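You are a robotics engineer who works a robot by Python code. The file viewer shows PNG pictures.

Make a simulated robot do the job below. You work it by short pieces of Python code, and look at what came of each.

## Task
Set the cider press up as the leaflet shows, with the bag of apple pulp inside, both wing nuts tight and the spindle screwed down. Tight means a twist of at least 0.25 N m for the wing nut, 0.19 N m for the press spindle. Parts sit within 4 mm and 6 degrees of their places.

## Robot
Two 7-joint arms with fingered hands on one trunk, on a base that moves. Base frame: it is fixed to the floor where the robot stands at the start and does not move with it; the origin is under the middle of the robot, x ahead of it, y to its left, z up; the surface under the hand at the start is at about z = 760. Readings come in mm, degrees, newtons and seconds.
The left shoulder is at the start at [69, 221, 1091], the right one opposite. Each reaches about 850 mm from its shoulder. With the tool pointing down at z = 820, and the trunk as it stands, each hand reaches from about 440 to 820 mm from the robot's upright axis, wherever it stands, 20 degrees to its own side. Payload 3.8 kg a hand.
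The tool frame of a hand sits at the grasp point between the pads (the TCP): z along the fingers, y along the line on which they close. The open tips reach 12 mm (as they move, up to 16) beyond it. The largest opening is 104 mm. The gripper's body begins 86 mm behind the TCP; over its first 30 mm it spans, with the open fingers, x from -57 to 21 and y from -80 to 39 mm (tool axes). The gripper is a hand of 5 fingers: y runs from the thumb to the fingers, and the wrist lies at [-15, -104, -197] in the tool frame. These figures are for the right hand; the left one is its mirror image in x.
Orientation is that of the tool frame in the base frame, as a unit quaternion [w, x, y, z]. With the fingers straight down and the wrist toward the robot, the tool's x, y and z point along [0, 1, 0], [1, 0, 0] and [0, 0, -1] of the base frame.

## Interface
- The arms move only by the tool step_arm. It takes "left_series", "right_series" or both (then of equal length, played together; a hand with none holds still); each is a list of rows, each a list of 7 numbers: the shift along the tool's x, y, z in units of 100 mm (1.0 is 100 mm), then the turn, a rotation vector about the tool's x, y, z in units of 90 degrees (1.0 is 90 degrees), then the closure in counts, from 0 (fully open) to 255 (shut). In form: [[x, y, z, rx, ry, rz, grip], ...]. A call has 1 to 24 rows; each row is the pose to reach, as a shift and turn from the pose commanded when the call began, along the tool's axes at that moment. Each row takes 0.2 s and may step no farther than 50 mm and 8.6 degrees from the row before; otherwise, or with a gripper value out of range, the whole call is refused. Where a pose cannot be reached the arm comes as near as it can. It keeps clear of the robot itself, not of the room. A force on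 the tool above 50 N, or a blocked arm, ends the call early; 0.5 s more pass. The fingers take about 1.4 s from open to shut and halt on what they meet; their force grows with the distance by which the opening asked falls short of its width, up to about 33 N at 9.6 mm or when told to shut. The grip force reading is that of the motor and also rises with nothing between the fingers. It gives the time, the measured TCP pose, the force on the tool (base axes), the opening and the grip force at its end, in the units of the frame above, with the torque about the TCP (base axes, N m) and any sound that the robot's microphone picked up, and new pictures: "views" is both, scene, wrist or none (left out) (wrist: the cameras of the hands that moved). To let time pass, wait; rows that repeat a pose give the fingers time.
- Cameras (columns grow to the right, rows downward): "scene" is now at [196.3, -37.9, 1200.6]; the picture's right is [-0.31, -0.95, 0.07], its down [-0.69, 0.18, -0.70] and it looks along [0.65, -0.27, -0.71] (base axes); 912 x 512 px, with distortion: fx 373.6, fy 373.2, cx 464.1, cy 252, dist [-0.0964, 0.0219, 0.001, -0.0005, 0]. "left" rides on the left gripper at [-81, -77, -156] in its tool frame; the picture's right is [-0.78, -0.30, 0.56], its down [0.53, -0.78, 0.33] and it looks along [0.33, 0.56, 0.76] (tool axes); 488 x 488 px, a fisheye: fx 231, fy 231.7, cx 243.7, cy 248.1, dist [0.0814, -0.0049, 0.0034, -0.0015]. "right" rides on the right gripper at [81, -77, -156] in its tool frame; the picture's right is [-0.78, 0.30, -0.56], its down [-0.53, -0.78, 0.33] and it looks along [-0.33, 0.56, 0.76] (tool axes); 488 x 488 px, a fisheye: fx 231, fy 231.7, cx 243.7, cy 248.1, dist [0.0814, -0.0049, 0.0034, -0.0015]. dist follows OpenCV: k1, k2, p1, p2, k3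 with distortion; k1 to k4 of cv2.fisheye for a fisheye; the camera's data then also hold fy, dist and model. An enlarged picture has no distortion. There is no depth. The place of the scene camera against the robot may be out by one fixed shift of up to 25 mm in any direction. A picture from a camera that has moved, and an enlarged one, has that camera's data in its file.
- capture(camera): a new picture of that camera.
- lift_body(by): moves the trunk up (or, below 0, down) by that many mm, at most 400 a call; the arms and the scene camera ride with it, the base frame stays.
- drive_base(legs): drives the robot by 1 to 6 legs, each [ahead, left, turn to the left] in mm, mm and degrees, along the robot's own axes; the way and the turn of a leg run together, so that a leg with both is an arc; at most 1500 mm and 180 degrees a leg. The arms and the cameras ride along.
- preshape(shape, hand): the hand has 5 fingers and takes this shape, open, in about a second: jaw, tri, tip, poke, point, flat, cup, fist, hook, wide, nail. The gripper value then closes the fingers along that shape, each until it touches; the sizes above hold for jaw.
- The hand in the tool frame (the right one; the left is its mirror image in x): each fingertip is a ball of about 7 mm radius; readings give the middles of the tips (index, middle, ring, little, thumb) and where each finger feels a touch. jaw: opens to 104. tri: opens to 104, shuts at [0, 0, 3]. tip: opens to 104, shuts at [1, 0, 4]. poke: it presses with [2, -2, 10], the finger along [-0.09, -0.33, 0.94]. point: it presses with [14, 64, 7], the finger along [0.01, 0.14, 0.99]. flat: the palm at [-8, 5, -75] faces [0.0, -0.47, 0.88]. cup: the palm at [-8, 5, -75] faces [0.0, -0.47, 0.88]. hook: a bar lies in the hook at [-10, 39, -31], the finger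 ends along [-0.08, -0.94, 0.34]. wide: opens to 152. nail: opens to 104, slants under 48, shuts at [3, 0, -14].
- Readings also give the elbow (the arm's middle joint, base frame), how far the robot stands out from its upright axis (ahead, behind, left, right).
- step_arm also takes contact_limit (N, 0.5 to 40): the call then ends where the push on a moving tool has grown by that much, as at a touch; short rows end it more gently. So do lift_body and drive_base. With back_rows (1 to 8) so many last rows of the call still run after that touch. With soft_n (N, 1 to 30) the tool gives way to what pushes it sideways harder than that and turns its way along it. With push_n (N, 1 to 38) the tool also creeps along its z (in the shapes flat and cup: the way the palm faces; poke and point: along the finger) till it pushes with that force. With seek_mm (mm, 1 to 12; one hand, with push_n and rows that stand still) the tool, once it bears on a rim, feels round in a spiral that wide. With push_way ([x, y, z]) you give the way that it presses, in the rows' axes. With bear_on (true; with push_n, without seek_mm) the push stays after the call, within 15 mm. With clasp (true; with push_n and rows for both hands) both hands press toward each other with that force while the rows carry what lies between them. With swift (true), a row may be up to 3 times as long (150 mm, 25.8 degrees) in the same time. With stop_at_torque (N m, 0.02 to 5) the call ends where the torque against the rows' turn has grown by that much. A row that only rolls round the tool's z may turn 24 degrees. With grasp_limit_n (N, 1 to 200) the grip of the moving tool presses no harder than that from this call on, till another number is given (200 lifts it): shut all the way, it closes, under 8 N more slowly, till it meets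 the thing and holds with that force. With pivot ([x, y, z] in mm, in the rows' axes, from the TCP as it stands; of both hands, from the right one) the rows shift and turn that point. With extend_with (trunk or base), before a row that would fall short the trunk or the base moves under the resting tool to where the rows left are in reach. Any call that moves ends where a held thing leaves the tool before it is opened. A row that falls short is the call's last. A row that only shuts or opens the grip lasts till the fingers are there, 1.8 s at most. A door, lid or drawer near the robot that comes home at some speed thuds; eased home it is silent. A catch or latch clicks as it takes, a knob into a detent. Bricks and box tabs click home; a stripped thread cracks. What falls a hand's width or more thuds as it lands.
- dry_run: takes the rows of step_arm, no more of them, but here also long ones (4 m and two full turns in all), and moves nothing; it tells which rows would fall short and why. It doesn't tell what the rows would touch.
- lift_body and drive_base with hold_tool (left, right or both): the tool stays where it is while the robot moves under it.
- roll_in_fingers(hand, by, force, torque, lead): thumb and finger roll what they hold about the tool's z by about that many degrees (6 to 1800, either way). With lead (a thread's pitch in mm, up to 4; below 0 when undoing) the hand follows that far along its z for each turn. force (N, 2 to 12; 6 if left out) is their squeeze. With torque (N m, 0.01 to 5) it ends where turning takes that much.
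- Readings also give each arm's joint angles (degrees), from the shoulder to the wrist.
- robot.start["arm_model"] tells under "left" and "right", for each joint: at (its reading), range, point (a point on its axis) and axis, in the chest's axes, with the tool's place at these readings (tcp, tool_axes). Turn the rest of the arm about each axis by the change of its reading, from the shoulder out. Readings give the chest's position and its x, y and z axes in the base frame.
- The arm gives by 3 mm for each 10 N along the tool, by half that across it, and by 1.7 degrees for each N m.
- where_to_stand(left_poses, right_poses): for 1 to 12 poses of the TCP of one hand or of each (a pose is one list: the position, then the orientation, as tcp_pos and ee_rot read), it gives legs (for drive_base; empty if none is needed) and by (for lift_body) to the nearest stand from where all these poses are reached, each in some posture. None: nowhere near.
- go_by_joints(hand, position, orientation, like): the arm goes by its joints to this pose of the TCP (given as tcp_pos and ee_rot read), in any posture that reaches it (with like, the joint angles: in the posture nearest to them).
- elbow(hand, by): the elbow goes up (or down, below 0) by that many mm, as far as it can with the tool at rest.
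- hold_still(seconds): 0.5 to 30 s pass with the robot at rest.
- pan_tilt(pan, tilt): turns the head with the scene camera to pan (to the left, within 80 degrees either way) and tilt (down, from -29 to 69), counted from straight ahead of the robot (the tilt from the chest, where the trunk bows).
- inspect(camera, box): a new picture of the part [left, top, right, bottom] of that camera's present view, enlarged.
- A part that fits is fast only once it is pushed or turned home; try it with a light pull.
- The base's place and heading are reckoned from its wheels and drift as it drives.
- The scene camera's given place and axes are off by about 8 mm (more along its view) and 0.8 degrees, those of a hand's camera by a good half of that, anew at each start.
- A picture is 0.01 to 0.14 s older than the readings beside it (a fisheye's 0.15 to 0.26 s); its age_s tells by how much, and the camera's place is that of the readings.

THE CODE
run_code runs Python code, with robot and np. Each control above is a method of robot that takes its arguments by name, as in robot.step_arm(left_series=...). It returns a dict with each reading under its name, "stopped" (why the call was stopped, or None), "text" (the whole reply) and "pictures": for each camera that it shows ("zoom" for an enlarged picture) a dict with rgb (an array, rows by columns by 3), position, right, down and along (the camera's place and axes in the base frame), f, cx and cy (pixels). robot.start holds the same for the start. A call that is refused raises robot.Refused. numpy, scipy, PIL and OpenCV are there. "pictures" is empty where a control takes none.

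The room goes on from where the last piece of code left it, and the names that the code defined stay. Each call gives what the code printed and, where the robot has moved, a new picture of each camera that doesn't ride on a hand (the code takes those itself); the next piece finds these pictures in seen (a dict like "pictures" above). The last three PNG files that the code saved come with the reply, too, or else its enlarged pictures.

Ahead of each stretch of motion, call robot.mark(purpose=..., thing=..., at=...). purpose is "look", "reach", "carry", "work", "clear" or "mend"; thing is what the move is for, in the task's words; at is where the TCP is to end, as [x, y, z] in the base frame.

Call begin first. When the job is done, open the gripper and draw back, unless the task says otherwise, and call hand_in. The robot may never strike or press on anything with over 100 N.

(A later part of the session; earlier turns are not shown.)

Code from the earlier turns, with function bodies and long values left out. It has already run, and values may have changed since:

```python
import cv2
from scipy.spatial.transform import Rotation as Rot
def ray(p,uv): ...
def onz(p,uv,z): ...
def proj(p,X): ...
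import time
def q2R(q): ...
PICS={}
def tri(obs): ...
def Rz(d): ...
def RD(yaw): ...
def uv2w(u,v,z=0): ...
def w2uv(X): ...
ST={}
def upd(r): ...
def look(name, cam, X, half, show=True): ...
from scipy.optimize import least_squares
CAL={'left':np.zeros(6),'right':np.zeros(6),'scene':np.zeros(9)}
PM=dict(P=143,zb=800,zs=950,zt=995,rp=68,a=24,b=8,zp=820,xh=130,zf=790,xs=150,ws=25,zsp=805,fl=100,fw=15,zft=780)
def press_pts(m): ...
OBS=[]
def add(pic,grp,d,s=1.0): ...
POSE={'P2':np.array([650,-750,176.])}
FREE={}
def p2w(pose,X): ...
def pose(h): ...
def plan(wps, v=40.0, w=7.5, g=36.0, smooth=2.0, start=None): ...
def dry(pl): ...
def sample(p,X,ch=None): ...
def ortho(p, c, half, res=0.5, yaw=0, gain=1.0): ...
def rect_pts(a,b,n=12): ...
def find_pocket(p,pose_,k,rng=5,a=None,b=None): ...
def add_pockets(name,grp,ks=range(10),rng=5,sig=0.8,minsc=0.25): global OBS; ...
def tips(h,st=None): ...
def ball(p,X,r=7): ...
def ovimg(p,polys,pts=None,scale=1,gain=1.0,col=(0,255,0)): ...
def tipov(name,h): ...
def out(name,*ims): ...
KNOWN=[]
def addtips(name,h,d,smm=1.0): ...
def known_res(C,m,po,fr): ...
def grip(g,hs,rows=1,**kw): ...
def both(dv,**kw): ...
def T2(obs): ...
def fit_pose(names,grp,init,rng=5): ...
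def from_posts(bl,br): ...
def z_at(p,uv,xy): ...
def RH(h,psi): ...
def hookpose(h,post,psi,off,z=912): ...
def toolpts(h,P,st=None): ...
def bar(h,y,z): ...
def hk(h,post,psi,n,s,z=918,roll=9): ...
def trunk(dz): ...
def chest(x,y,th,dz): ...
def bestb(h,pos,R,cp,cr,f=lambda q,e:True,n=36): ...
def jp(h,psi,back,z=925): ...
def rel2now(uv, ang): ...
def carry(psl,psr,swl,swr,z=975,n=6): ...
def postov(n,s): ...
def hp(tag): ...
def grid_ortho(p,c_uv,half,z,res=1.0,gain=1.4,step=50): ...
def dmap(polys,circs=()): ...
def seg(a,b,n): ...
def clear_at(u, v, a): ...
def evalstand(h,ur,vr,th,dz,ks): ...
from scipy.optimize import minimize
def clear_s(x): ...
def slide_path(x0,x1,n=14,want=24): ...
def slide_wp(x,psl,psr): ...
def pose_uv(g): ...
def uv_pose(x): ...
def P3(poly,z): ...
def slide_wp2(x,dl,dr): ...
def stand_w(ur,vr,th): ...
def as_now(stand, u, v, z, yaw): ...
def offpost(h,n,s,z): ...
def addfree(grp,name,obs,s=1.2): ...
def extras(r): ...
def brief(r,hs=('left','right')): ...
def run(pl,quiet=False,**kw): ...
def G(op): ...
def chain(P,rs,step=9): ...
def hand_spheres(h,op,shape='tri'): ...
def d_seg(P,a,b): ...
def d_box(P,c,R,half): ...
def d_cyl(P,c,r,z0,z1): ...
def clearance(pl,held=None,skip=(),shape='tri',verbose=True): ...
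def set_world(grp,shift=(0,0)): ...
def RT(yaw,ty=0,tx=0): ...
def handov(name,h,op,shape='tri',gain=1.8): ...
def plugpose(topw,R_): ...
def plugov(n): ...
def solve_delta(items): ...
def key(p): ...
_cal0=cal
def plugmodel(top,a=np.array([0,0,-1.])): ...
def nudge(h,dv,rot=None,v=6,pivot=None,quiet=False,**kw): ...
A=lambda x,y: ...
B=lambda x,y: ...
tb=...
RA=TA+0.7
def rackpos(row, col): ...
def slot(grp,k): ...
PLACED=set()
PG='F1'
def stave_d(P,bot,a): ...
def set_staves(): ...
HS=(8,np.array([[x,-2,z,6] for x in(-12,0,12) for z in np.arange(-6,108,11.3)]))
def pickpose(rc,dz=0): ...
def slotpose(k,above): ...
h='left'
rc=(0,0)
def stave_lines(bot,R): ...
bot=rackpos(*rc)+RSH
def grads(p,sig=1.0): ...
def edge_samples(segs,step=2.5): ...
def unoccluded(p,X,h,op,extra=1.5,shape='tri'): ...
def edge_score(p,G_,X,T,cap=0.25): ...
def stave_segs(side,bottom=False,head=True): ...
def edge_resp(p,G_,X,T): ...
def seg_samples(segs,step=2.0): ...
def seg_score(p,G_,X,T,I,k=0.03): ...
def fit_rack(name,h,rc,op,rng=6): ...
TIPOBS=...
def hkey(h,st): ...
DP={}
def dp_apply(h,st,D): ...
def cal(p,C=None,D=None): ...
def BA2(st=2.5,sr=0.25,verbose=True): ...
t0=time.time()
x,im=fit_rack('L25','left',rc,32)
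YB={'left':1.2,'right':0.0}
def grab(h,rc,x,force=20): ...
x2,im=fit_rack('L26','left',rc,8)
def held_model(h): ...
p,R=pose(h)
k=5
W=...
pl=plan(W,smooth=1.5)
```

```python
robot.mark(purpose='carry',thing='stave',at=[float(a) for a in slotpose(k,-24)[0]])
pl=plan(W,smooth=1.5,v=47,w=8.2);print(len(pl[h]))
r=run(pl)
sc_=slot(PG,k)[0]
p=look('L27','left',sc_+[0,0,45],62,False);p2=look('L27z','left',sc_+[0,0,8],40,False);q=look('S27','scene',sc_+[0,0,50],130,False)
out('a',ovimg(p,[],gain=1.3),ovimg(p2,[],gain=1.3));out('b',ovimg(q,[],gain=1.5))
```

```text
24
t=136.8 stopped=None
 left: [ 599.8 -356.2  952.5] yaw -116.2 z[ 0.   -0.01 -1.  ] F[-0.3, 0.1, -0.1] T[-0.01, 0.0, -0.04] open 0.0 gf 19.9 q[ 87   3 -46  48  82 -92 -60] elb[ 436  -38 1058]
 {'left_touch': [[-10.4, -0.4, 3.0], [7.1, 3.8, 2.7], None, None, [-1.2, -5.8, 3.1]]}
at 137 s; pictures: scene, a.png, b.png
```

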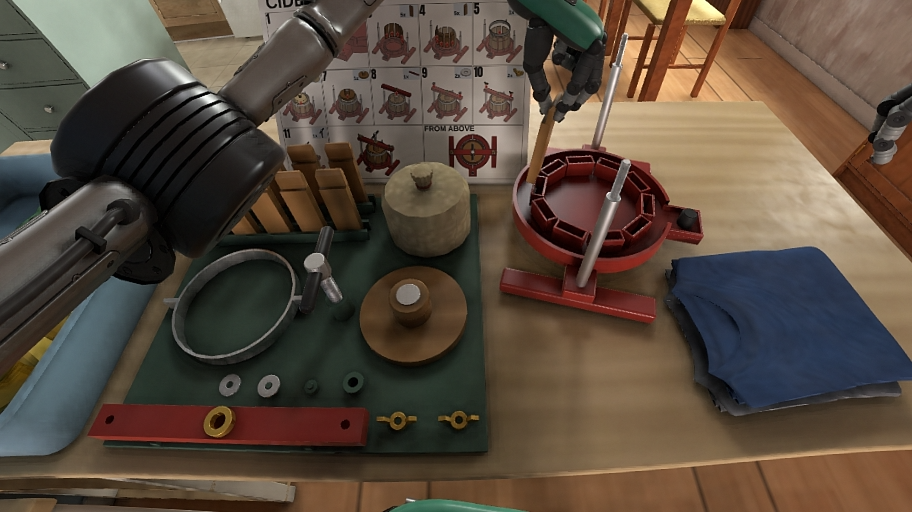

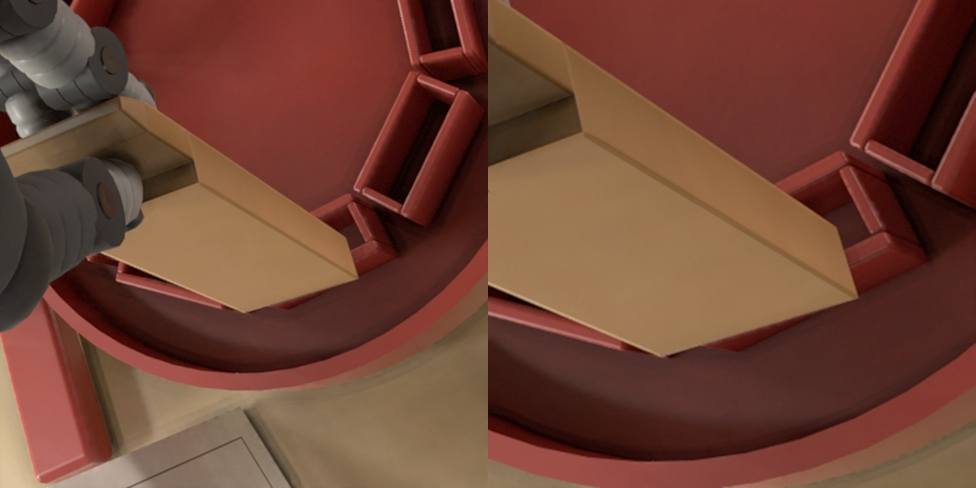

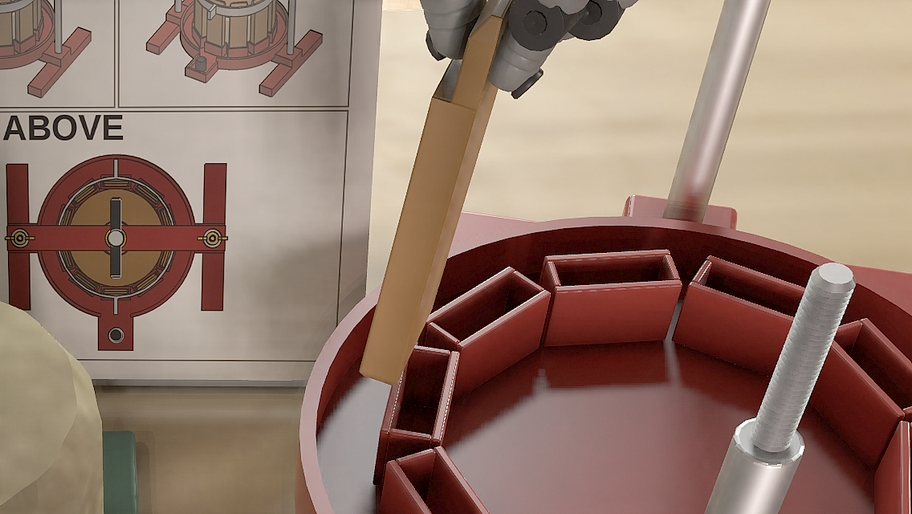

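```python
def shifted(p,e):
    q=dict(p);Rr=Rz(e[3])@Rot.from_rotvec(np.radians([*e[4:6],0])).as_matrix() if len(e)>4 else Rz(e[3]);q['position']=p['position']+e[:3]
    for k_ in('right','down','along'): q[k_]=Rr@p[k_]
    return q
def pocket_visible(p,k,occ):
    R=Rz(POSE[PG][2]+36*k);c=slot(PG,k)[0];P=rect_pts(PM['a'],PM['b']);X=c+P[:,:1]*R[:,0]+P[:,1:]*R[:,1]
    uv=proj(p,X);H,W=p['rgb'].shape[:2];ok=(uv[:,0]>3)&(uv[:,0]<W-3)&(uv[:,1]>3)&(uv[:,1]<H-3)
    return (ok&occ(X)).mean()
def ray_hits_box(o,X,c,R,half):
    a=(o-c)@R;b=(X-o)@R;t1=(-half-a)/(b+1e-12);t2=(half-a)/(b+1e-12);lo=np.minimum(t1,t2).max(1);hi=np.maximum(t1,t2).min(1)
    return (lo<hi)&(lo<0.995)&(hi>0)
def make_occ(p,h=None,op=8,heldbot=None):
    def occ(X):
        ok=np.ones(len(X),bool) if h is None else unoccluded(p,X,h,op,2)
        for k_ in PLACED:
            c,y=slot(PG,k_);ok&=~ray_hits_box(p['position'],X,c+[0,0,38],Rz(y),np.array([7,19,63.]))
        if heldbot is not None: ok&=~ray_hits_box(p['position'],X,heldbot[0]+heldbot[1][:,2]*62,heldbot[1],np.array([8,20,63.]))
        for n in'LR': ok&=~ray_hits_box(p['position'],X,p2w(POSE[PG],[0,PM['P']*(1 if n=='R' else -1),895]),np.eye(3),np.array([7,7,97.]))
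        return ok
    return occ
def localize(name,occ,rng=5,minvis=0.8,verbose=True):
    p0=cal(PICS[name]);e=np.zeros(4);ks=[k_ for k_ in range(10) if pocket_visible(p0,k_,occ)>=minvis]
    for it,r_ in enumerate((rng,2,1.2)):
        p=shifted(p0,e);O=[]
        for k_ in ks:
            X,dd,s=find_pocket(p,POSE[PG],k_,r_)
            if s>0.6: O.append((k_,proj(p,X)[0],s))
        C=np.array([slot(PG,o[0])[0] for o in O]);UV=np.array([o[1] for o in O])
        f=lambda x:np.r_[((onz(shifted(p0,x),UV,PM['zp']).reshape(-1,3)-C)[:,:2]/0.3).ravel(),x/[6,6,3,0.6]]
        s=least_squares(f,e,loss='soft_l1');e=s.x
    if verbose: print(name,'cam corr',e,'pockets',[o[0] for o in O],'rms %.2f'%(0.3*np.sqrt((s.fun[:-4]**2).mean())))
    return e
pw=look('L27w','left',[*POSE[PG][:2],824],125,False)
pT,RT_=pose(h);hb=(pT+RT_@[0,-10,113],RT_@np.array([[0,1,0],[1,0,0],[0,0,-1.]]).T)
eL=localize('L27w',make_occ(cal(pw),h,8,hb));eS=localize('S27',make_occ(cal(PICS['S27']),None,8,hb))
cL=shifted(cal(PICS['L27z']),eL);cS=shifted(cal(PICS['S27']),eS)
c_,y_=slot(PG,k);Rk=Rz(y_)
for n,a,b in(('bot out',(369,295),(361,374)),('bot in',(349,227),(393,385)),('step out',(96,132),(432,98)),('step mid',(86,92),(453,103)),('step in',(79,46),(476,109))):
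    X,e=tri([(cL,a),(cS,b)]);print(n,(X-c_)@Rk,e,'tool',(X-eL[:3]-pT)@RT_)
    if n=='bot out': Xb=X
print('far corner',(onz(cL,(179,356),Xb[2])-c_)@Rk)
out('a',ovimg(shifted(cal(pw),eL),[p2w(POSE[PG],np.array([press_pts(PM)[f'p{j}{n}'] for n in('om','op','ip','im','om')])) for j in range(10)],gain=1.4,scale=1.5))
```

```text
L27w cam corr [-0.98 -1.76  0.44  0.08] pockets [0, 6, 7, 8, 9] rms 0.23
S27 cam corr [-0.32  0.71  0.46 -0.01] pockets [3, 4] rms 0.04
bot out [-17.96 -15.77  16.88] [0.05 0.05] tool [-16.49 -24.   111.36]
bot in [ -7.39 -18.05  16.9 ] [0.43 0.43] tool [-18.79 -13.43 111.37]
step out [ -8.56 -18.51 114.55] [0.04 0.04] tool [-18.74 -14.12  13.72]
step mid [ -3.22 -19.1  114.17] [0.19 0.19] tool [-19.34  -8.77  14.12]
step in [  2.66 -20.49 114.1 ] [0.34 0.34] tool [-20.74  -2.9   14.22]
far corner [-13.64  19.12  16.88]
at 137 s; pictures: a.png
```

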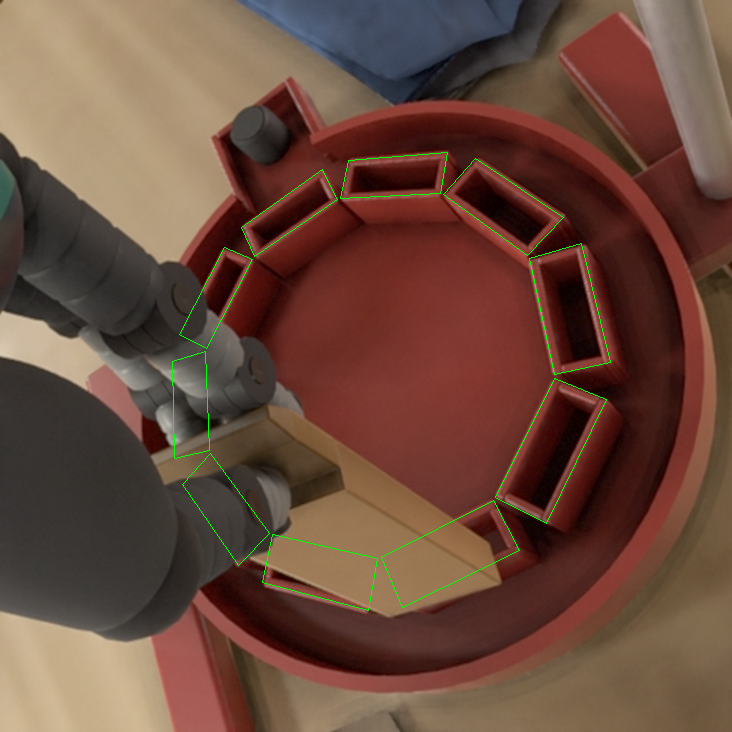

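```python
SL=98.4;SW=17.65
def stave_lines(bot,R):
    w=SW;L=[]
    def P(pts): return np.array(bot)+np.array(pts,float)@R.T
    L.append(P([(-5.5,w,0),(-5.5,-w,0),(5.5,-w,0),(5.5,w,0),(-5.5,w,0)]))
    L.append(P([(-5.5,w,SL),(-5.5,-w,SL),(-1.2,-w,SL),(-1.2,w,SL),(-5.5,w,SL)]))
    for s in(1,-1): L.append(P([(-5.5,s*w,0),(-5.5,s*w,SL)]));L.append(P([(5.5,s*w,0),(5.5,s*w,SL+17)]));L.append(P([(-1.2,s*w,SL),(-1.2,s*w,SL+17),(3.5,s*16,SL+25)]))
    L.append(P([(3.5,16,SL+25),(3.5,-16,SL+25)]))
    return L
def held_segs(s,zmin=0):
    w=SW;S=[]
    if zmin==0: S+=[((-5.5,w,0),(-5.5,0,0)),((-5.5,0,0),(-5.5,-w,0)),((-5.5,s*w,0),(5.5,s*w,0))]
    zm=(zmin+SL)/2
    for x_,y_ in((-5.5,s*w),(5.5,s*w),(-5.5,-s*w)): S+=[((x_,y_,zmin+1),(x_,y_,zm)),((x_,y_,zm),(x_,y_,SL))]
    S+=[((-5.5,s*w,SL),(-5.5,0,SL)),((-1.2,s*w,SL),(-1.2,0,SL)),((5.5,s*w,SL),(5.5,s*w,SL+16)),((-1.2,s*w,SL),(-1.2,s*w,SL+16))]
    return S
S2T=np.array([[0,1,0],[1,0,0],[0,0,-1.]]).T  # stave axes in tool axes when held square
PIV=np.array([2,0,109.])
def held_pose(x):  # x: pinch point (3) and turn (3, degrees), tool axes -> foot centre and axes in tool frame
    R=Rot.from_rotvec(np.radians(x[3:])).as_matrix()@S2T;return x[:3]-R@PIV,R
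def held_world(x,h,st=None):
    st=ST if st is None else st;p=np.array(st[h+'_tcp_pos']);R=q2R(st[h+'_ee_rot']);b,Rs=held_pose(x);return p+R@b,R@Rs
def fit_held(name,h,x0=None,zmin=0,verbose=True,zprior=(3.0,2.0)):
    p=cal(PICS[name]);st=p['st'];s=-1 if h=='left' else 1
    P,T,I=seg_samples(held_segs(s,zmin),2.5)
    tp=np.array(st[h+'_fingertips']);xi=np.array([0,(tp[4,1]+tp[:2,1].mean())/2,zprior[0],0,0,0]) if x0 is None else np.array(x0,float)
    b,R=held_world(xi,h,st);ok=unoccluded(p,b+P@R.T,h,4,0.5)|(P[:,2]<55);P=P[ok];T=T[ok];I=I[ok]
    Gs={sg:grads(p,sg) for sg in(1.0,2.0,3.5)}
    def sc(x,sg,k_):
        b,R=held_world(x,h,st);return seg_score(p,Gs[sg],b+P@R.T,T@R.T,I,k_)
    pri=lambda x:2e-3*((x[2]-zprior[0])/zprior[1])**2
    cands=[xi]
    if x0 is None:
        L=[(sc(np.r_[xi[:3]+[dx,dy,0],a,b_,c],3.5,0.01),a,b_,c,dx,dy) for a in np.arange(-10,10.1,1.25) for b_ in np.arange(-5,5.1,1.25) for c in(-10,-5,0,5,10) for dx,dy in((0,0),(2,0),(-2,0),(0,-2),(0,2))]
        L.sort(reverse=True);cands=[np.r_[xi[:3]+[l[4],l[5],0],l[1:4]] for l in L[:4]]
    res=[]
    for x in cands:
        for sg,k_,st_ in((3.5,0.01,1.0),(2.0,0.018,0.5),(1.0,0.03,0.25)):
            r=minimize(lambda x:-sc(x,sg,k_)+pri(x),x,method='Nelder-Mead',options=dict(initial_simplex=np.r_[[x],x+st_*np.diag([1,1,1.5,1,1,3])],xatol=.02,fatol=2e-5,maxfev=500));x=r.x
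        res.append((r.fun,x))
    f,x=min(res,key=lambda a:a[0])
    if verbose: print('held',x,'foot',held_pose(x)[0],'score %.3f'%-f,[round(-a[0],3) for a in res])
    return x
look('L27h','left',pT+RT_@[0,-8,52],55,False)
t0=time.time();XH=fit_held('L27h','left');print(time.time()-t0)
b,R=held_world(XH,'left');print('corner (tool)',(b+R@[-5.5,-SW,0]-pT)@RT_,(b+R@[-5.5,-SW,SL]-pT)@RT_)
cw=shifted(cal(PICS['L27w']),eL)
o=ortho(cw,slot(PG,7)[0],30,0.125,yaw=slot(PG,7)[1],gain=1.6)
out('a',ovimg(cal(PICS['L27h']),stave_lines(b,R),gain=1.3,scale=1.5),o)
```

```text
held [-5.32 -5.29 -3.    5.75  1.33  7.7 ] foot [ -1.81 -17.98 105.22] score 0.762 [np.float64(0.762), np.float64(0.762), np.float64(0.762), np.float64(0.715)]
6.444605588912964
corner (tool) [-18.57 -25.79 104.95] [-21.5  -16.11   7.07]
at 137 s; pictures: a.png
```

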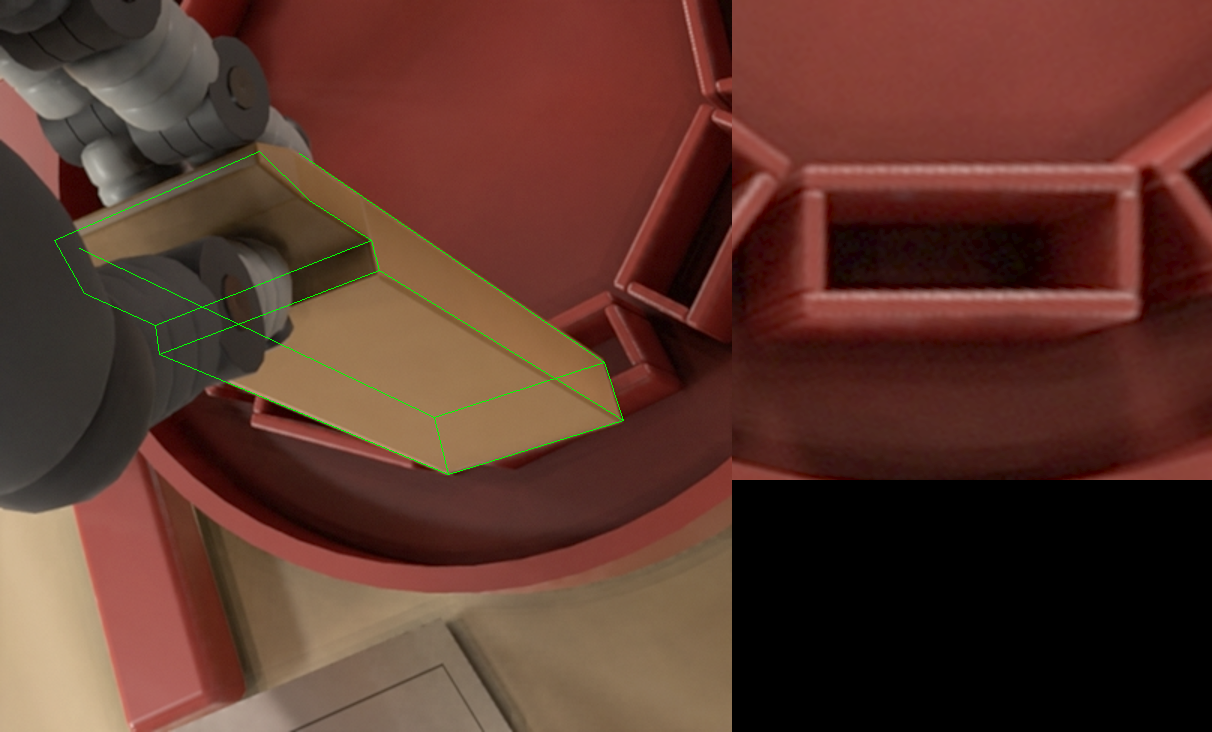

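```python
SL=100.;SW=18.
XH=fit_held('L27h','left',XH+[1.5,1.5,5,0,0,0])
b,R=held_world(XH,'left');print('corner (tool)',(b+R@[-5.5,-SW,0]-pT)@RT_,(b+R@[-5.5,-SW,SL]-pT)@RT_)
bw=b+eL[:3]
out('a',ovimg(cS,stave_lines(bw,R),gain=1.4));out('b',ovimg(cal(PICS['L27z']),stave_lines(b,R),gain=1.3,scale=1.5))
print('foot in slot axes',(bw-c_)@Rk,'turn',np.degrees(Rot.from_matrix(Rk.T@R).as_rotvec()))
```

```text
held [-4.76 -4.97 -0.44  5.59  1.51  8.08] foot [ -0.88 -17.32 107.8 ] score 0.787 [np.float64(0.787)]
corner (tool) [-17.93 -25.29 107.61] [-21.23 -15.77   8.12]
foot in slot axes [-11.33  -0.16  20.54] turn [ 1.82  5.33 -7.96]
at 137 s; pictures: a.png, b.png
```

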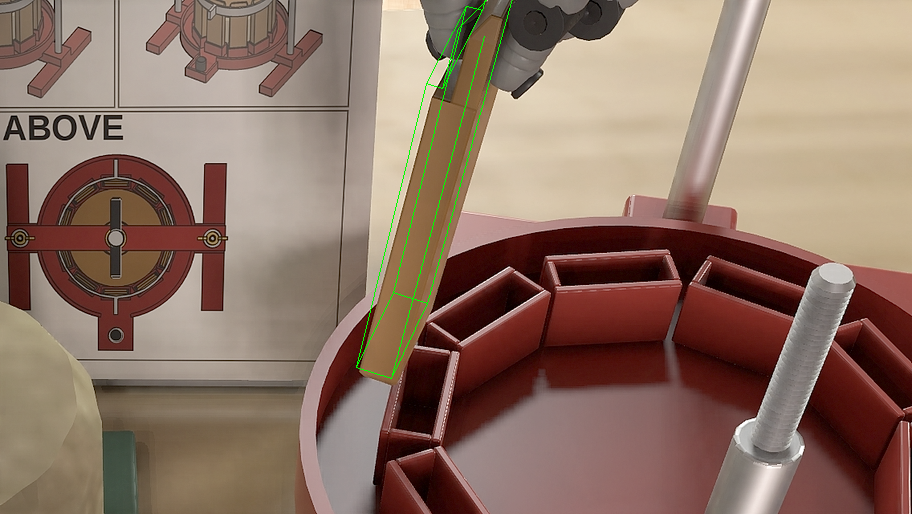

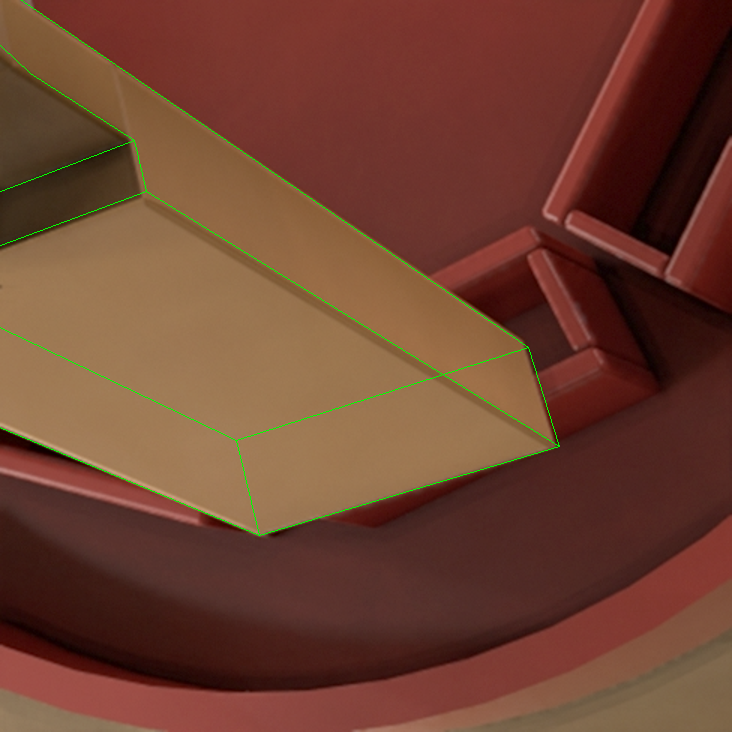

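```python
look('S27w','scene',[*POSE[PG][:2],824],120,False);look('S27a','scene',bw+[0,0,10],60,False);look('S27b','scene',bw+[0,0,85],60,False)
eS=localize('S27w',make_occ(cal(PICS['S27w']),None,8,(bw,R)))
def segs_dim(s,w,t,L,scene=False):
    S=[((-t,s*w,0),(t,s*w,0)),((-t,s*w,L),(-1.2,s*w,L))]
    if not scene: S+=[((-t,w,0),(-t,0,0)),((-t,0,0),(-t,-w,0)),((-t,s*w,L),(-t,0,L))]
    for x_,y_ in(((-t,s*w),(t,s*w),(-t,-s*w)) if not scene else ((-t,s*w),(t,-s*w))): S+=[((x_,y_,1),(x_,y_,50)),((x_,y_,50),(x_,y_,L-(25 if y_*s<0 else 0)))]
    return S
views=[(shifted(cal(PICS[n]),eL),False) for n in('L27h',)]+[(shifted(cal(PICS[n]),eS),True) for n in('S27a','S27b')]
GG=[{sg:grads(v,sg) for sg in(1.0,2.5)} for v,_ in views]
def joint(x,sg):
    Rr=Rot.from_rotvec(np.radians(x[3:6])).as_matrix()@R;tot=0
    for (v,scn),g in zip(views,GG):
        P,T,I=seg_samples(segs_dim(-1,*x[6:9],scn),2.5);X=x[:3]+P@Rr.T;uv=proj(v,X);H,W_=v['rgb'].shape[:2];ok=(uv[:,0]>2)&(uv[:,0]<W_-2)&(uv[:,1]>2)&(uv[:,1]<H-2)
        tot+=seg_score(v,g[sg],X[ok],(T@Rr.T)[ok],I[ok],0.03)*(0.5 if scn else 1)
    return -tot
x=np.r_[bw+[0,0,-3.5]+Rk@[1.2,1.3,0],0,0,0,18.2,5.6,100.5]
for sg in(2.5,1.0,1.0):
    r=minimize(joint,x,args=(sg,),method='Nelder-Mead',options=dict(initial_simplex=np.r_[[x],x+0.3*sg*np.diag([1,1,2,.6,.6,2,.5,.4,1])],xatol=.01,fatol=1e-5,maxfev=1500));x=r.x;print(r.fun,x[6:],(x[:3]-c_)@Rk)
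Rr=Rot.from_rotvec(np.radians(x[3:6])).as_matrix()@R
def dimlines(x,scn): return [x[:3]+np.array(s_)@Rr.T for s_ in segs_dim(-1,*x[6:9],scn)]
out('a',ovimg(views[1][0],dimlines(x,True),gain=1.4));out('b',ovimg(views[2][0],dimlines(x,True),gain=1.4));out('c',ovimg(shifted(cal(PICS['L27z']),eL),dimlines(x,False),gain=1.3,scale=1.5))
```

```text
S27w cam corr [ 1.42 -1.   -1.25  0.1 ] pockets [0, 3, 4, 5, 6, 7, 9] rms 0.28
-1.3365434850887907 [17.32  6.43 99.11] [-10.19   1.06  16.47]
-1.5339721998616407 [17.5   6.36 98.82] [-10.24   1.08  16.39]
-1.5345845019223043 [17.48  6.38 98.77] [-10.26   1.04  16.44]
at 137 s; pictures: a.png, b.png, c.png
```

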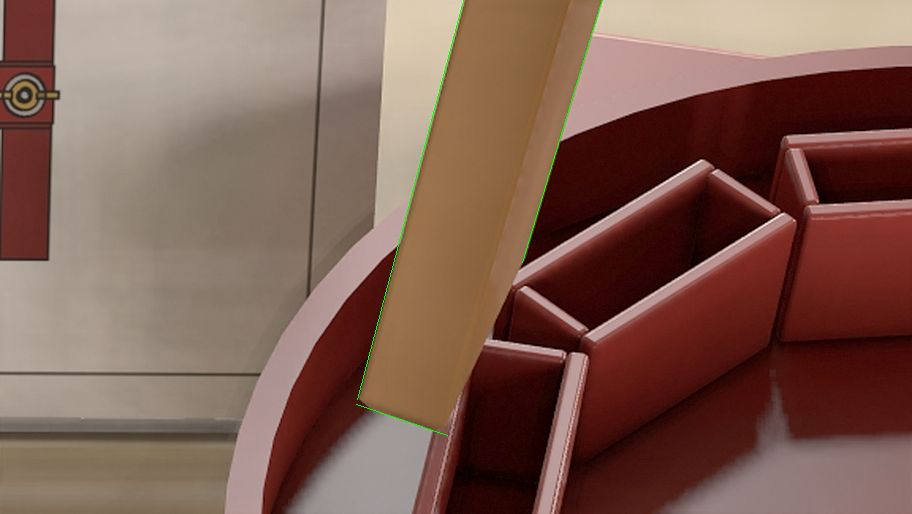

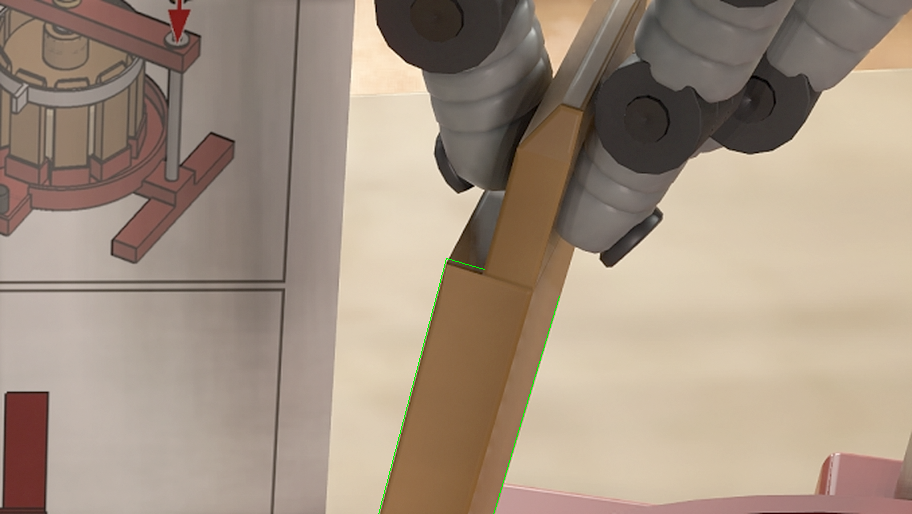

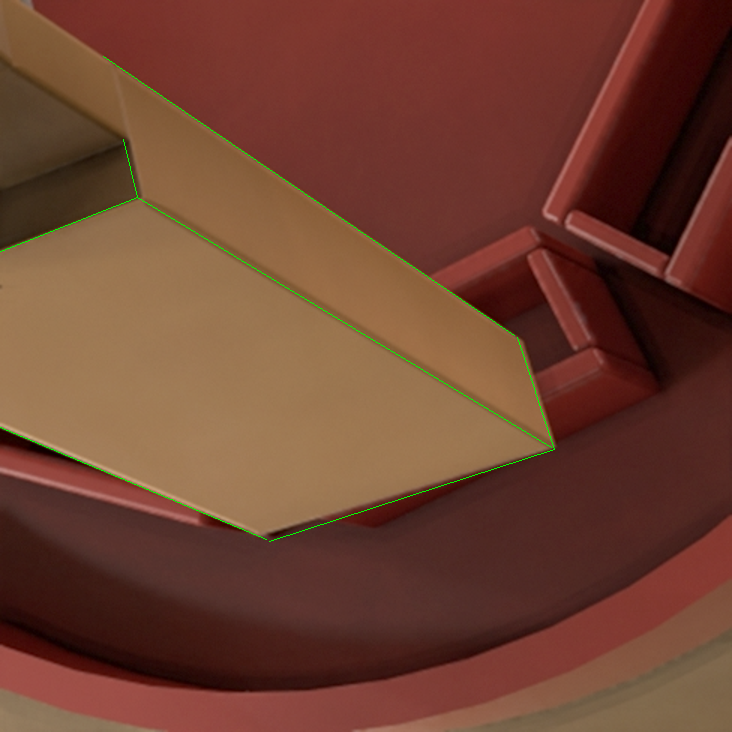

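```python
SL=99.5;SW=17.8;STK=5.8
def stave_lines(bot,R):
    w=SW;t=STK;L=[]
    def P(pts): return np.array(bot)+np.array(pts,float)@R.T
    L.append(P([(-t,w,0),(-t,-w,0),(t,-w,0),(t,w,0),(-t,w,0)]))
    L.append(P([(-t,w,SL),(-t,-w,SL),(-1.2,-w,SL),(-1.2,w,SL),(-t,w,SL)]))
    for s in(1,-1): L.append(P([(-t,s*w,0),(-t,s*w,SL)]));L.append(P([(t,s*w,0),(t,s*w,SL+17)]));L.append(P([(-1.2,s*w,SL),(-1.2,s*w,SL+17),(3.5,s*16,SL+25)]))
    L.append(P([(3.5,16,SL+25),(3.5,-16,SL+25)]))
    return L
def held_segs(s,zmin=0):
    w=SW;t=STK;S=[]
    if zmin==0: S+=[((-t,w,0),(-t,0,0)),((-t,0,0),(-t,-w,0)),((-t,s*w,0),(t,s*w,0))]
    zm=(zmin+SL)/2
    for x_,y_ in((t,s*w),(-t,-s*w)): S+=[((x_,y_,zmin+1),(x_,y_,zm)),((x_,y_,zm),(x_,y_,SL))]
    S+=[((-t,s*w,zmin+1),(-t,s*w,SL)),((-t,s*w,SL),(-t,0,SL)),((-1.2,s*w,SL),(-1.2,0,SL)),((t,s*w,SL),(t,s*w,SL+16)),((-1.2,s*w,SL),(-1.2,s*w,SL+16))]
    return S
XH=fit_held('L27h','left',XH+[1,1,3,0,0,0],zprior=(3.3,0.4))
b,R=held_world(XH,'left');print('foot in slot axes',(b+eL[:3]-c_)@Rk,'turn',np.degrees(Rot.from_matrix(Rk.T@R).as_rotvec()))
def aim(h,k,XH,e,above,off=(0,0),tilt=(0,0,0)):
    # TCP pose (as read) that puts the held stave's foot over pocket k
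    c,y=slot(PG,k);Rs=Rz(y-e[3])@Rot.from_rotvec(np.radians(tilt)).as_matrix();bt,Rt=held_pose(XH);R=Rs@Rt.T
    return c-e[:3]+Rz(y)@[off[0],off[1],above]-R@bt,R,None
CNT=[30]
def measure(h,k,XH,zp,zmin=0,scene=False,full=False,op=8):
    CNT[0]+=1;n=h[0].upper()+str(CNT[0]);p,R=pose(h)
    b,Rs=held_world(XH if XH is not None else np.array([0,-2,3,0,0,0.]),h)
    look(n+'h',h,b+Rs[:,2]*58,56,False);look(n+'w',h,[*POSE[PG][:2],824],122,False)
    XH=fit_held(n+'h',h,None if full or XH is None else XH,zmin,zprior=zp);b,Rs=held_world(XH,h)
    e=localize(n+'w',make_occ(cal(PICS[n+'w']),h,op,(b,Rs)))
    c,y=slot(PG,k);rel=(b+e[:3]-c)@Rz(y);turn=np.degrees(Rot.from_matrix(Rz(y).T@Rz(e[3])@Rs).as_rotvec())
    print('>> foot in slot axes',rel,'turn',turn)
    pk=[p2w(POSE[PG],np.array([press_pts(PM)[f'p{k}{m}'] for m in('om','op','ip','im','om')]))-e[:3]]
    ims=[ovimg(cal(PICS[n+'h']),stave_lines(b,Rs)+pk,gain=1.3)]
    if scene: q=look('S'+str(CNT[0]),'scene',c+[0,0,8],50,False);ims.append(ovimg(q,[],gain=1.6))
    out('a',*ims);return XH,e,rel,turn
r=run(plan([{h:aim(h,k,XH,eL,4.5)}],v=8,w=3,smooth=1))
XH,eL,rel,turn=measure(h,k,XH,(3.3,0.4),scene=True)
```

```text
held [-3.2  -3.37  3.23  5.9   1.19  7.03] foot [ -0.03 -16.39 111.43] score 0.810 [np.float64(0.81)]
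foot in slot axes [-10.38   0.71  16.93] turn [ 1.5   5.64 -6.91]
t=138.0 stopped=None
 left: [ 605.4 -354.6  941.1] yaw -109.5 z[-0.06 -0.08 -0.99] F[0.4, 0.8, -0.6] T[0.02, 0.02, 0.0] open 0.0 gf 20.2 q[ 83   7 -46  52  85 -87 -55] elb[ 437  -20 1040]
 {'left_touch': [[-8.6, 2.0, 4.3], [6.8, 0.3, 2.7], None, None, [-3.2, -5.7, 3.1]]}
held [-2.54 -3.59  3.31  5.15 -0.5   7.65] foot [ -2.56 -15.39 111.69] score 0.591 [np.float64(0.591)]
L31w cam corr [-1.75 -1.49  0.41  0.12] pockets [0, 6, 7, 8, 9] rms 0.24
>> foot in slot axes [-1.97 -2.68  4.47] turn [-1.77 -0.71 -0.89]
at 138 s; pictures: scene, a.png
```

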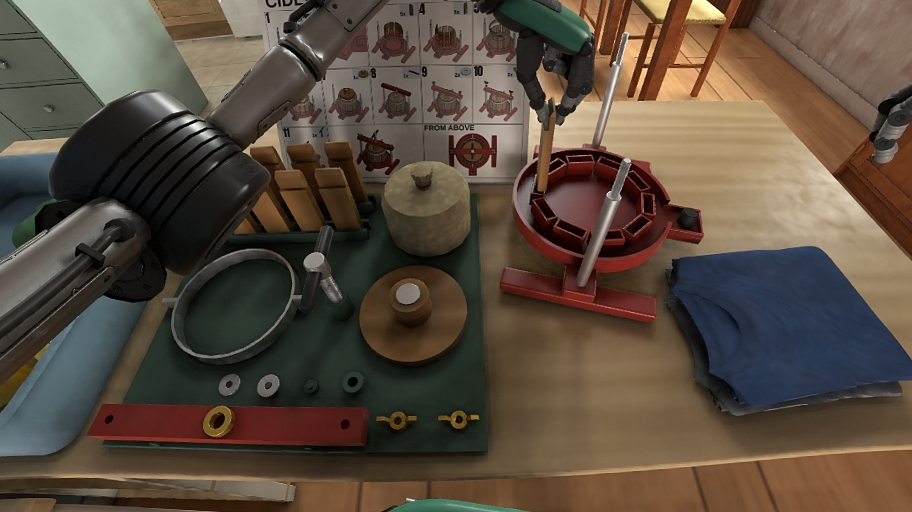

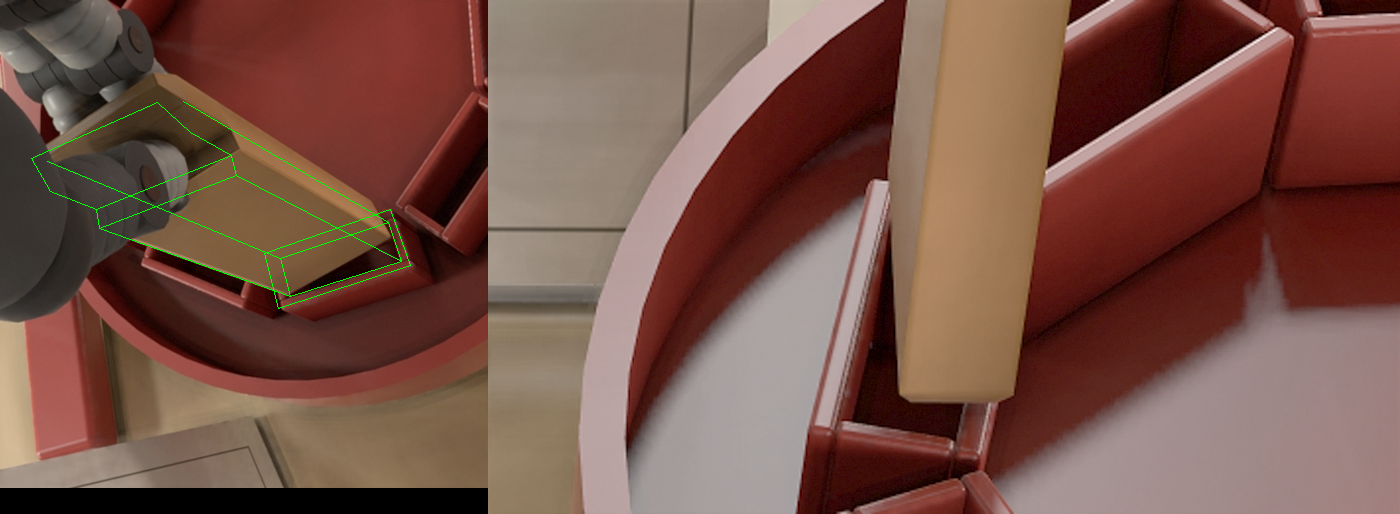

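```python
XH,eL,rel,turn=measure(h,k,XH,(3.3,0.4),scene=True,full=True);print(ST['left_fingertips'])
for n in('L26','L27h','L31h'): print(n,PICS[n]['st']['left_fingertips'])
```

```text
held [-4.13 -2.03  2.85  3.89  1.43 -4.3 ] foot [ -1.84 -11.52 111.43] score 0.783 [np.float64(0.783), np.float64(0.783), np.float64(0.783), np.float64(0.592)]
L32w cam corr [-1.65 -1.48  0.42  0.1 ] pockets [0, 6, 7, 8, 9] rms 0.24
>> foot in slot axes [ 1.69 -1.42  5.1 ] turn [-0.38 -1.71 11.13]
[[-7.9, 5.8, 4.1], [6.6, 4.9, 2.8], [25.0, -3.8, -65.0], [36.5, -6.0, -71.0], [-3.2, -10.8, 2.9]]
L26 [[-10.7, 4.6, 5.1], [7.5, 6.1, 3.3], [25.5, -7.0, -58.4], [36.3, -8.3, -64.4], [-1.1, -11.2, 2.9]]
L27h [[-10.4, 4.1, 4.7], [7.9, 6.8, 4.1], [25.0, -3.8, -65.0], [36.5, -6.0, -71.0], [-0.8, -10.0, 3.2]]
L31h [[-7.9, 5.8, 4.1], [6.6, 4.9, 2.8], [25.0, -3.8, -65.0], [36.5, -6.0, -71.0], [-3.2, -10.8, 2.9]]
at 138 s; pictures: a.png
```

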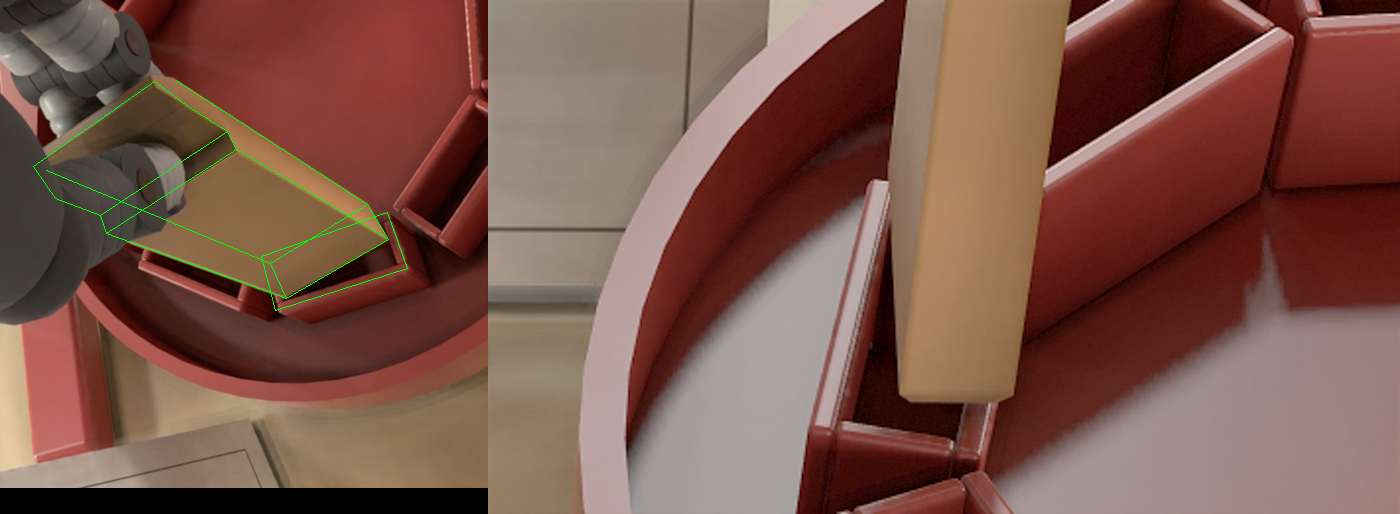

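```python
r=run(plan([{h:aim(h,k,XH,eL,3.5)}],v=8,w=4,smooth=1));print(ST['left_fingertips'])
XH,eL,rel,turn=measure(h,k,XH,(3.3,0.4),scene=True,full=True)
```

```text
t=139.5 stopped=None
 left: [ 602.5 -358.   939. ] yaw -120.6 z[-0.05 -0.05 -1.  ] F[0.5, 0.2, -0.5] T[-0.01, 0.0, 0.0] open 0.0 gf 19.8 q[ 89   1 -46  38  87 -93 -69] elb[ 435  -52 1065]
 {'left_touch': [[-10.1, 0.7, 3.2], [9.6, 1.1, 2.5], None, None, [-2.5, -6.0, 2.9]]}
[[-9.2, 4.9, 4.8], [10.6, 6.2, 3.2], [25.0, -3.8, -65.0], [36.5, -6.0, -71.0], [-3.2, -10.8, 2.9]]
held [-5.05 -3.74  2.96  3.84 -0.71 -0.11] foot [ -6.4  -13.03 111.58] score 0.787 [np.float64(0.745), np.float64(0.787), np.float64(0.604), np.float64(0.745)]
L33w cam corr [-0.67 -2.28 -1.01  0.01] pockets [0, 6, 7, 8, 9] rms 0.24
>> foot in slot axes [ 0.39 -4.56  1.44] turn [-1.99 -0.12 -4.25]
at 139 s; pictures: scene, a.png
```

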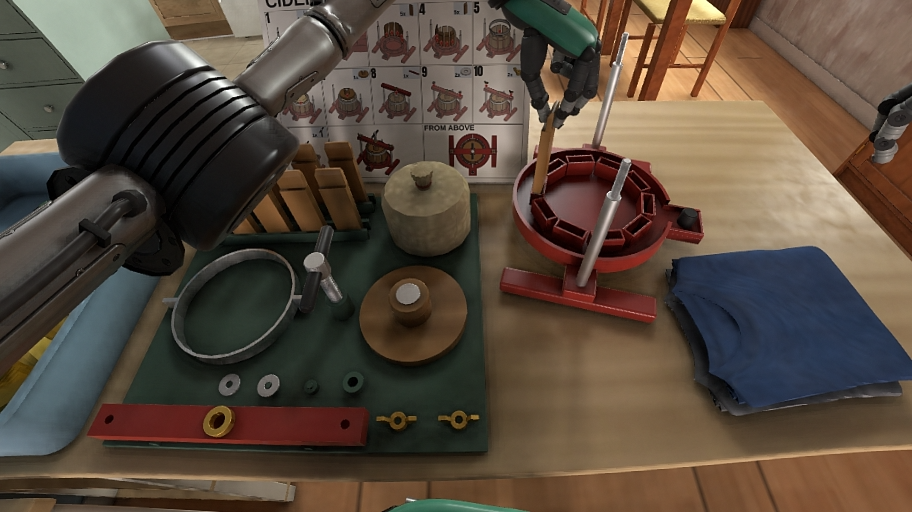

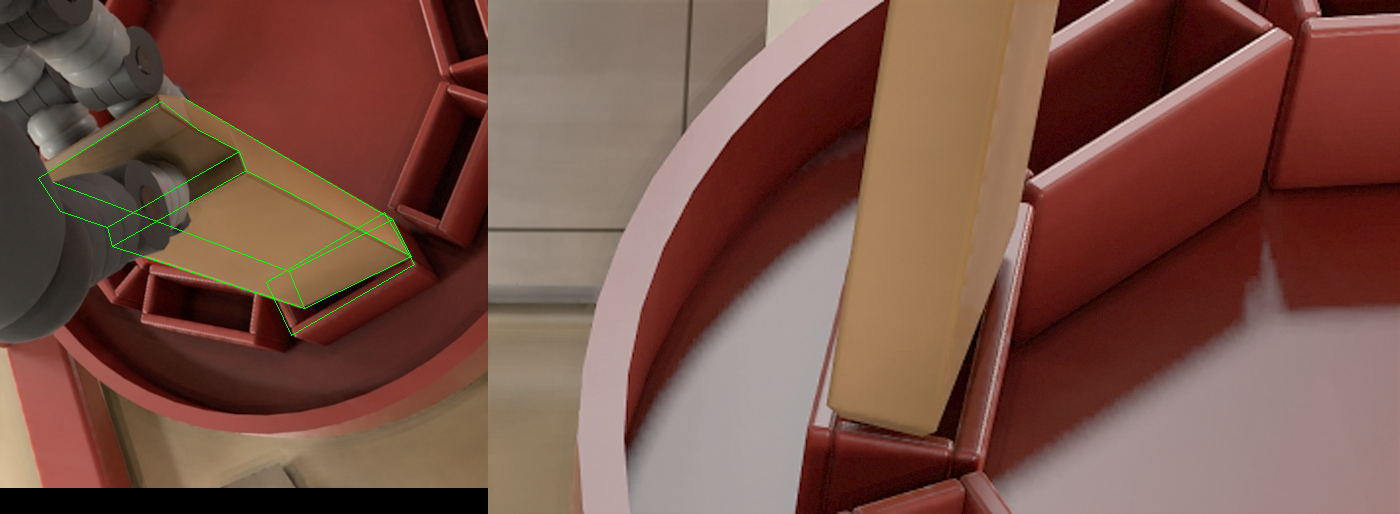

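```python
r=run(plan([{h:aim(h,k,XH,eL,6)}],v=8,w=4,smooth=1),grasp_limit_n=200);print(ST['left_fingertips'])
def quickfit(h,XH,zp=(3.3,0.4)):
    CNT[0]+=1;n=h[0].upper()+str(CNT[0])+'h';b,Rs=held_world(XH,h);look(n,h,b+Rs[:,2]*58,56,False);return fit_held(n,h,None,zprior=zp)
XH=quickfit(h,XH)
for i in range(3):
    r=upd(robot.hold_still(seconds=0.5));print(ST['left_grip_force'],ST['left_fingertips'],r.get('left_touch'));XH=quickfit(h,XH)
b,Rs=held_world(XH,h);out('a',ovimg(cal(PICS['L%dh'%CNT[0]]),stave_lines(b,Rs),gain=1.3))
```

```text
t=140.3 stopped=None
 left: [ 602.2 -357.9  944.1] yaw -116.5 z[-0.01 -0.06 -1.  ] F[0.5, 0.7, -0.5] T[0.01, 0.0, 0.04] open 0.0 gf 33.0 q[ 86   4 -46  48  85 -89 -62] elb[ 438  -31 1050]
 {'left_touch': [[-9.7, 1.9, 3.7], [8.4, 0.4, 2.4], None, None, [-2.5, -5.9, 2.9]]}
[[-8.3, 5.3, 5.3], [9.1, 5.3, 3.1], [25.0, -3.8, -65.0], [36.5, -6.0, -71.0], [-2.2, -9.8, 3.3]]
held [-4.31 -3.8   3.    5.57  1.51 -2.71] foot [ -1.78 -16.42 111.26] score 0.777 [np.float64(0.73), np.float64(0.73), np.float64(0.777), np.float64(0.725)]
32.8 [[-8.3, 5.3, 5.3], [9.1, 5.3, 3.1], [25.0, -3.8, -65.0], [36.5, -6.0, -71.0], [-2.2, -9.8, 3.3]] [[-9.4, 2.2, 3.4], [8.9, 0.5, 3.1], None, None, [-2.5, -6.2, 3.7]]
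held [-4.21 -3.9   2.97  4.99  1.69 -3.34] foot [ -1.4  -15.46 111.33] score 0.794 [np.float64(0.729), np.float64(0.729), np.float64(0.794), np.float64(0.708)]
33.2 [[-8.3, 5.3, 5.3], [9.1, 5.3, 3.1], [25.0, -3.8, -65.0], [36.5, -6.0, -71.0], [-2.2, -9.8, 3.3]] [[-9.3, 2.4, 3.2], [9.4, 1.2, 2.6], None, None, [-2.0, -5.7, 2.6]]
held [-2.97 -1.79  3.06  6.16  1.11 -2.34] foot [ -1.18 -15.5  111.2 ] score 0.727 [np.float64(0.727), np.float64(0.727), np.float64(0.703), np.float64(0.727)]
33.1 [[-8.3, 5.3, 5.3], [9.1, 5.3, 3.1], [25.0, -3.8, -65.0], [36.5, -6.0, -71.0], [-2.2, -9.8, 3.3]] [[-8.7, 0.8, 3.5], [8.4, 1.4, 3.0], None, None, [-2.3, -6.1, 2.6]]
held [-3.81 -4.01  2.97  5.07  1.71 -2.28] foot [ -0.83 -15.68 111.32] score 0.788 [np.float64(0.722), np.float64(0.788), np.float64(0.703), np.float64(0.723)]
at 142 s; pictures: scene, a.png
```

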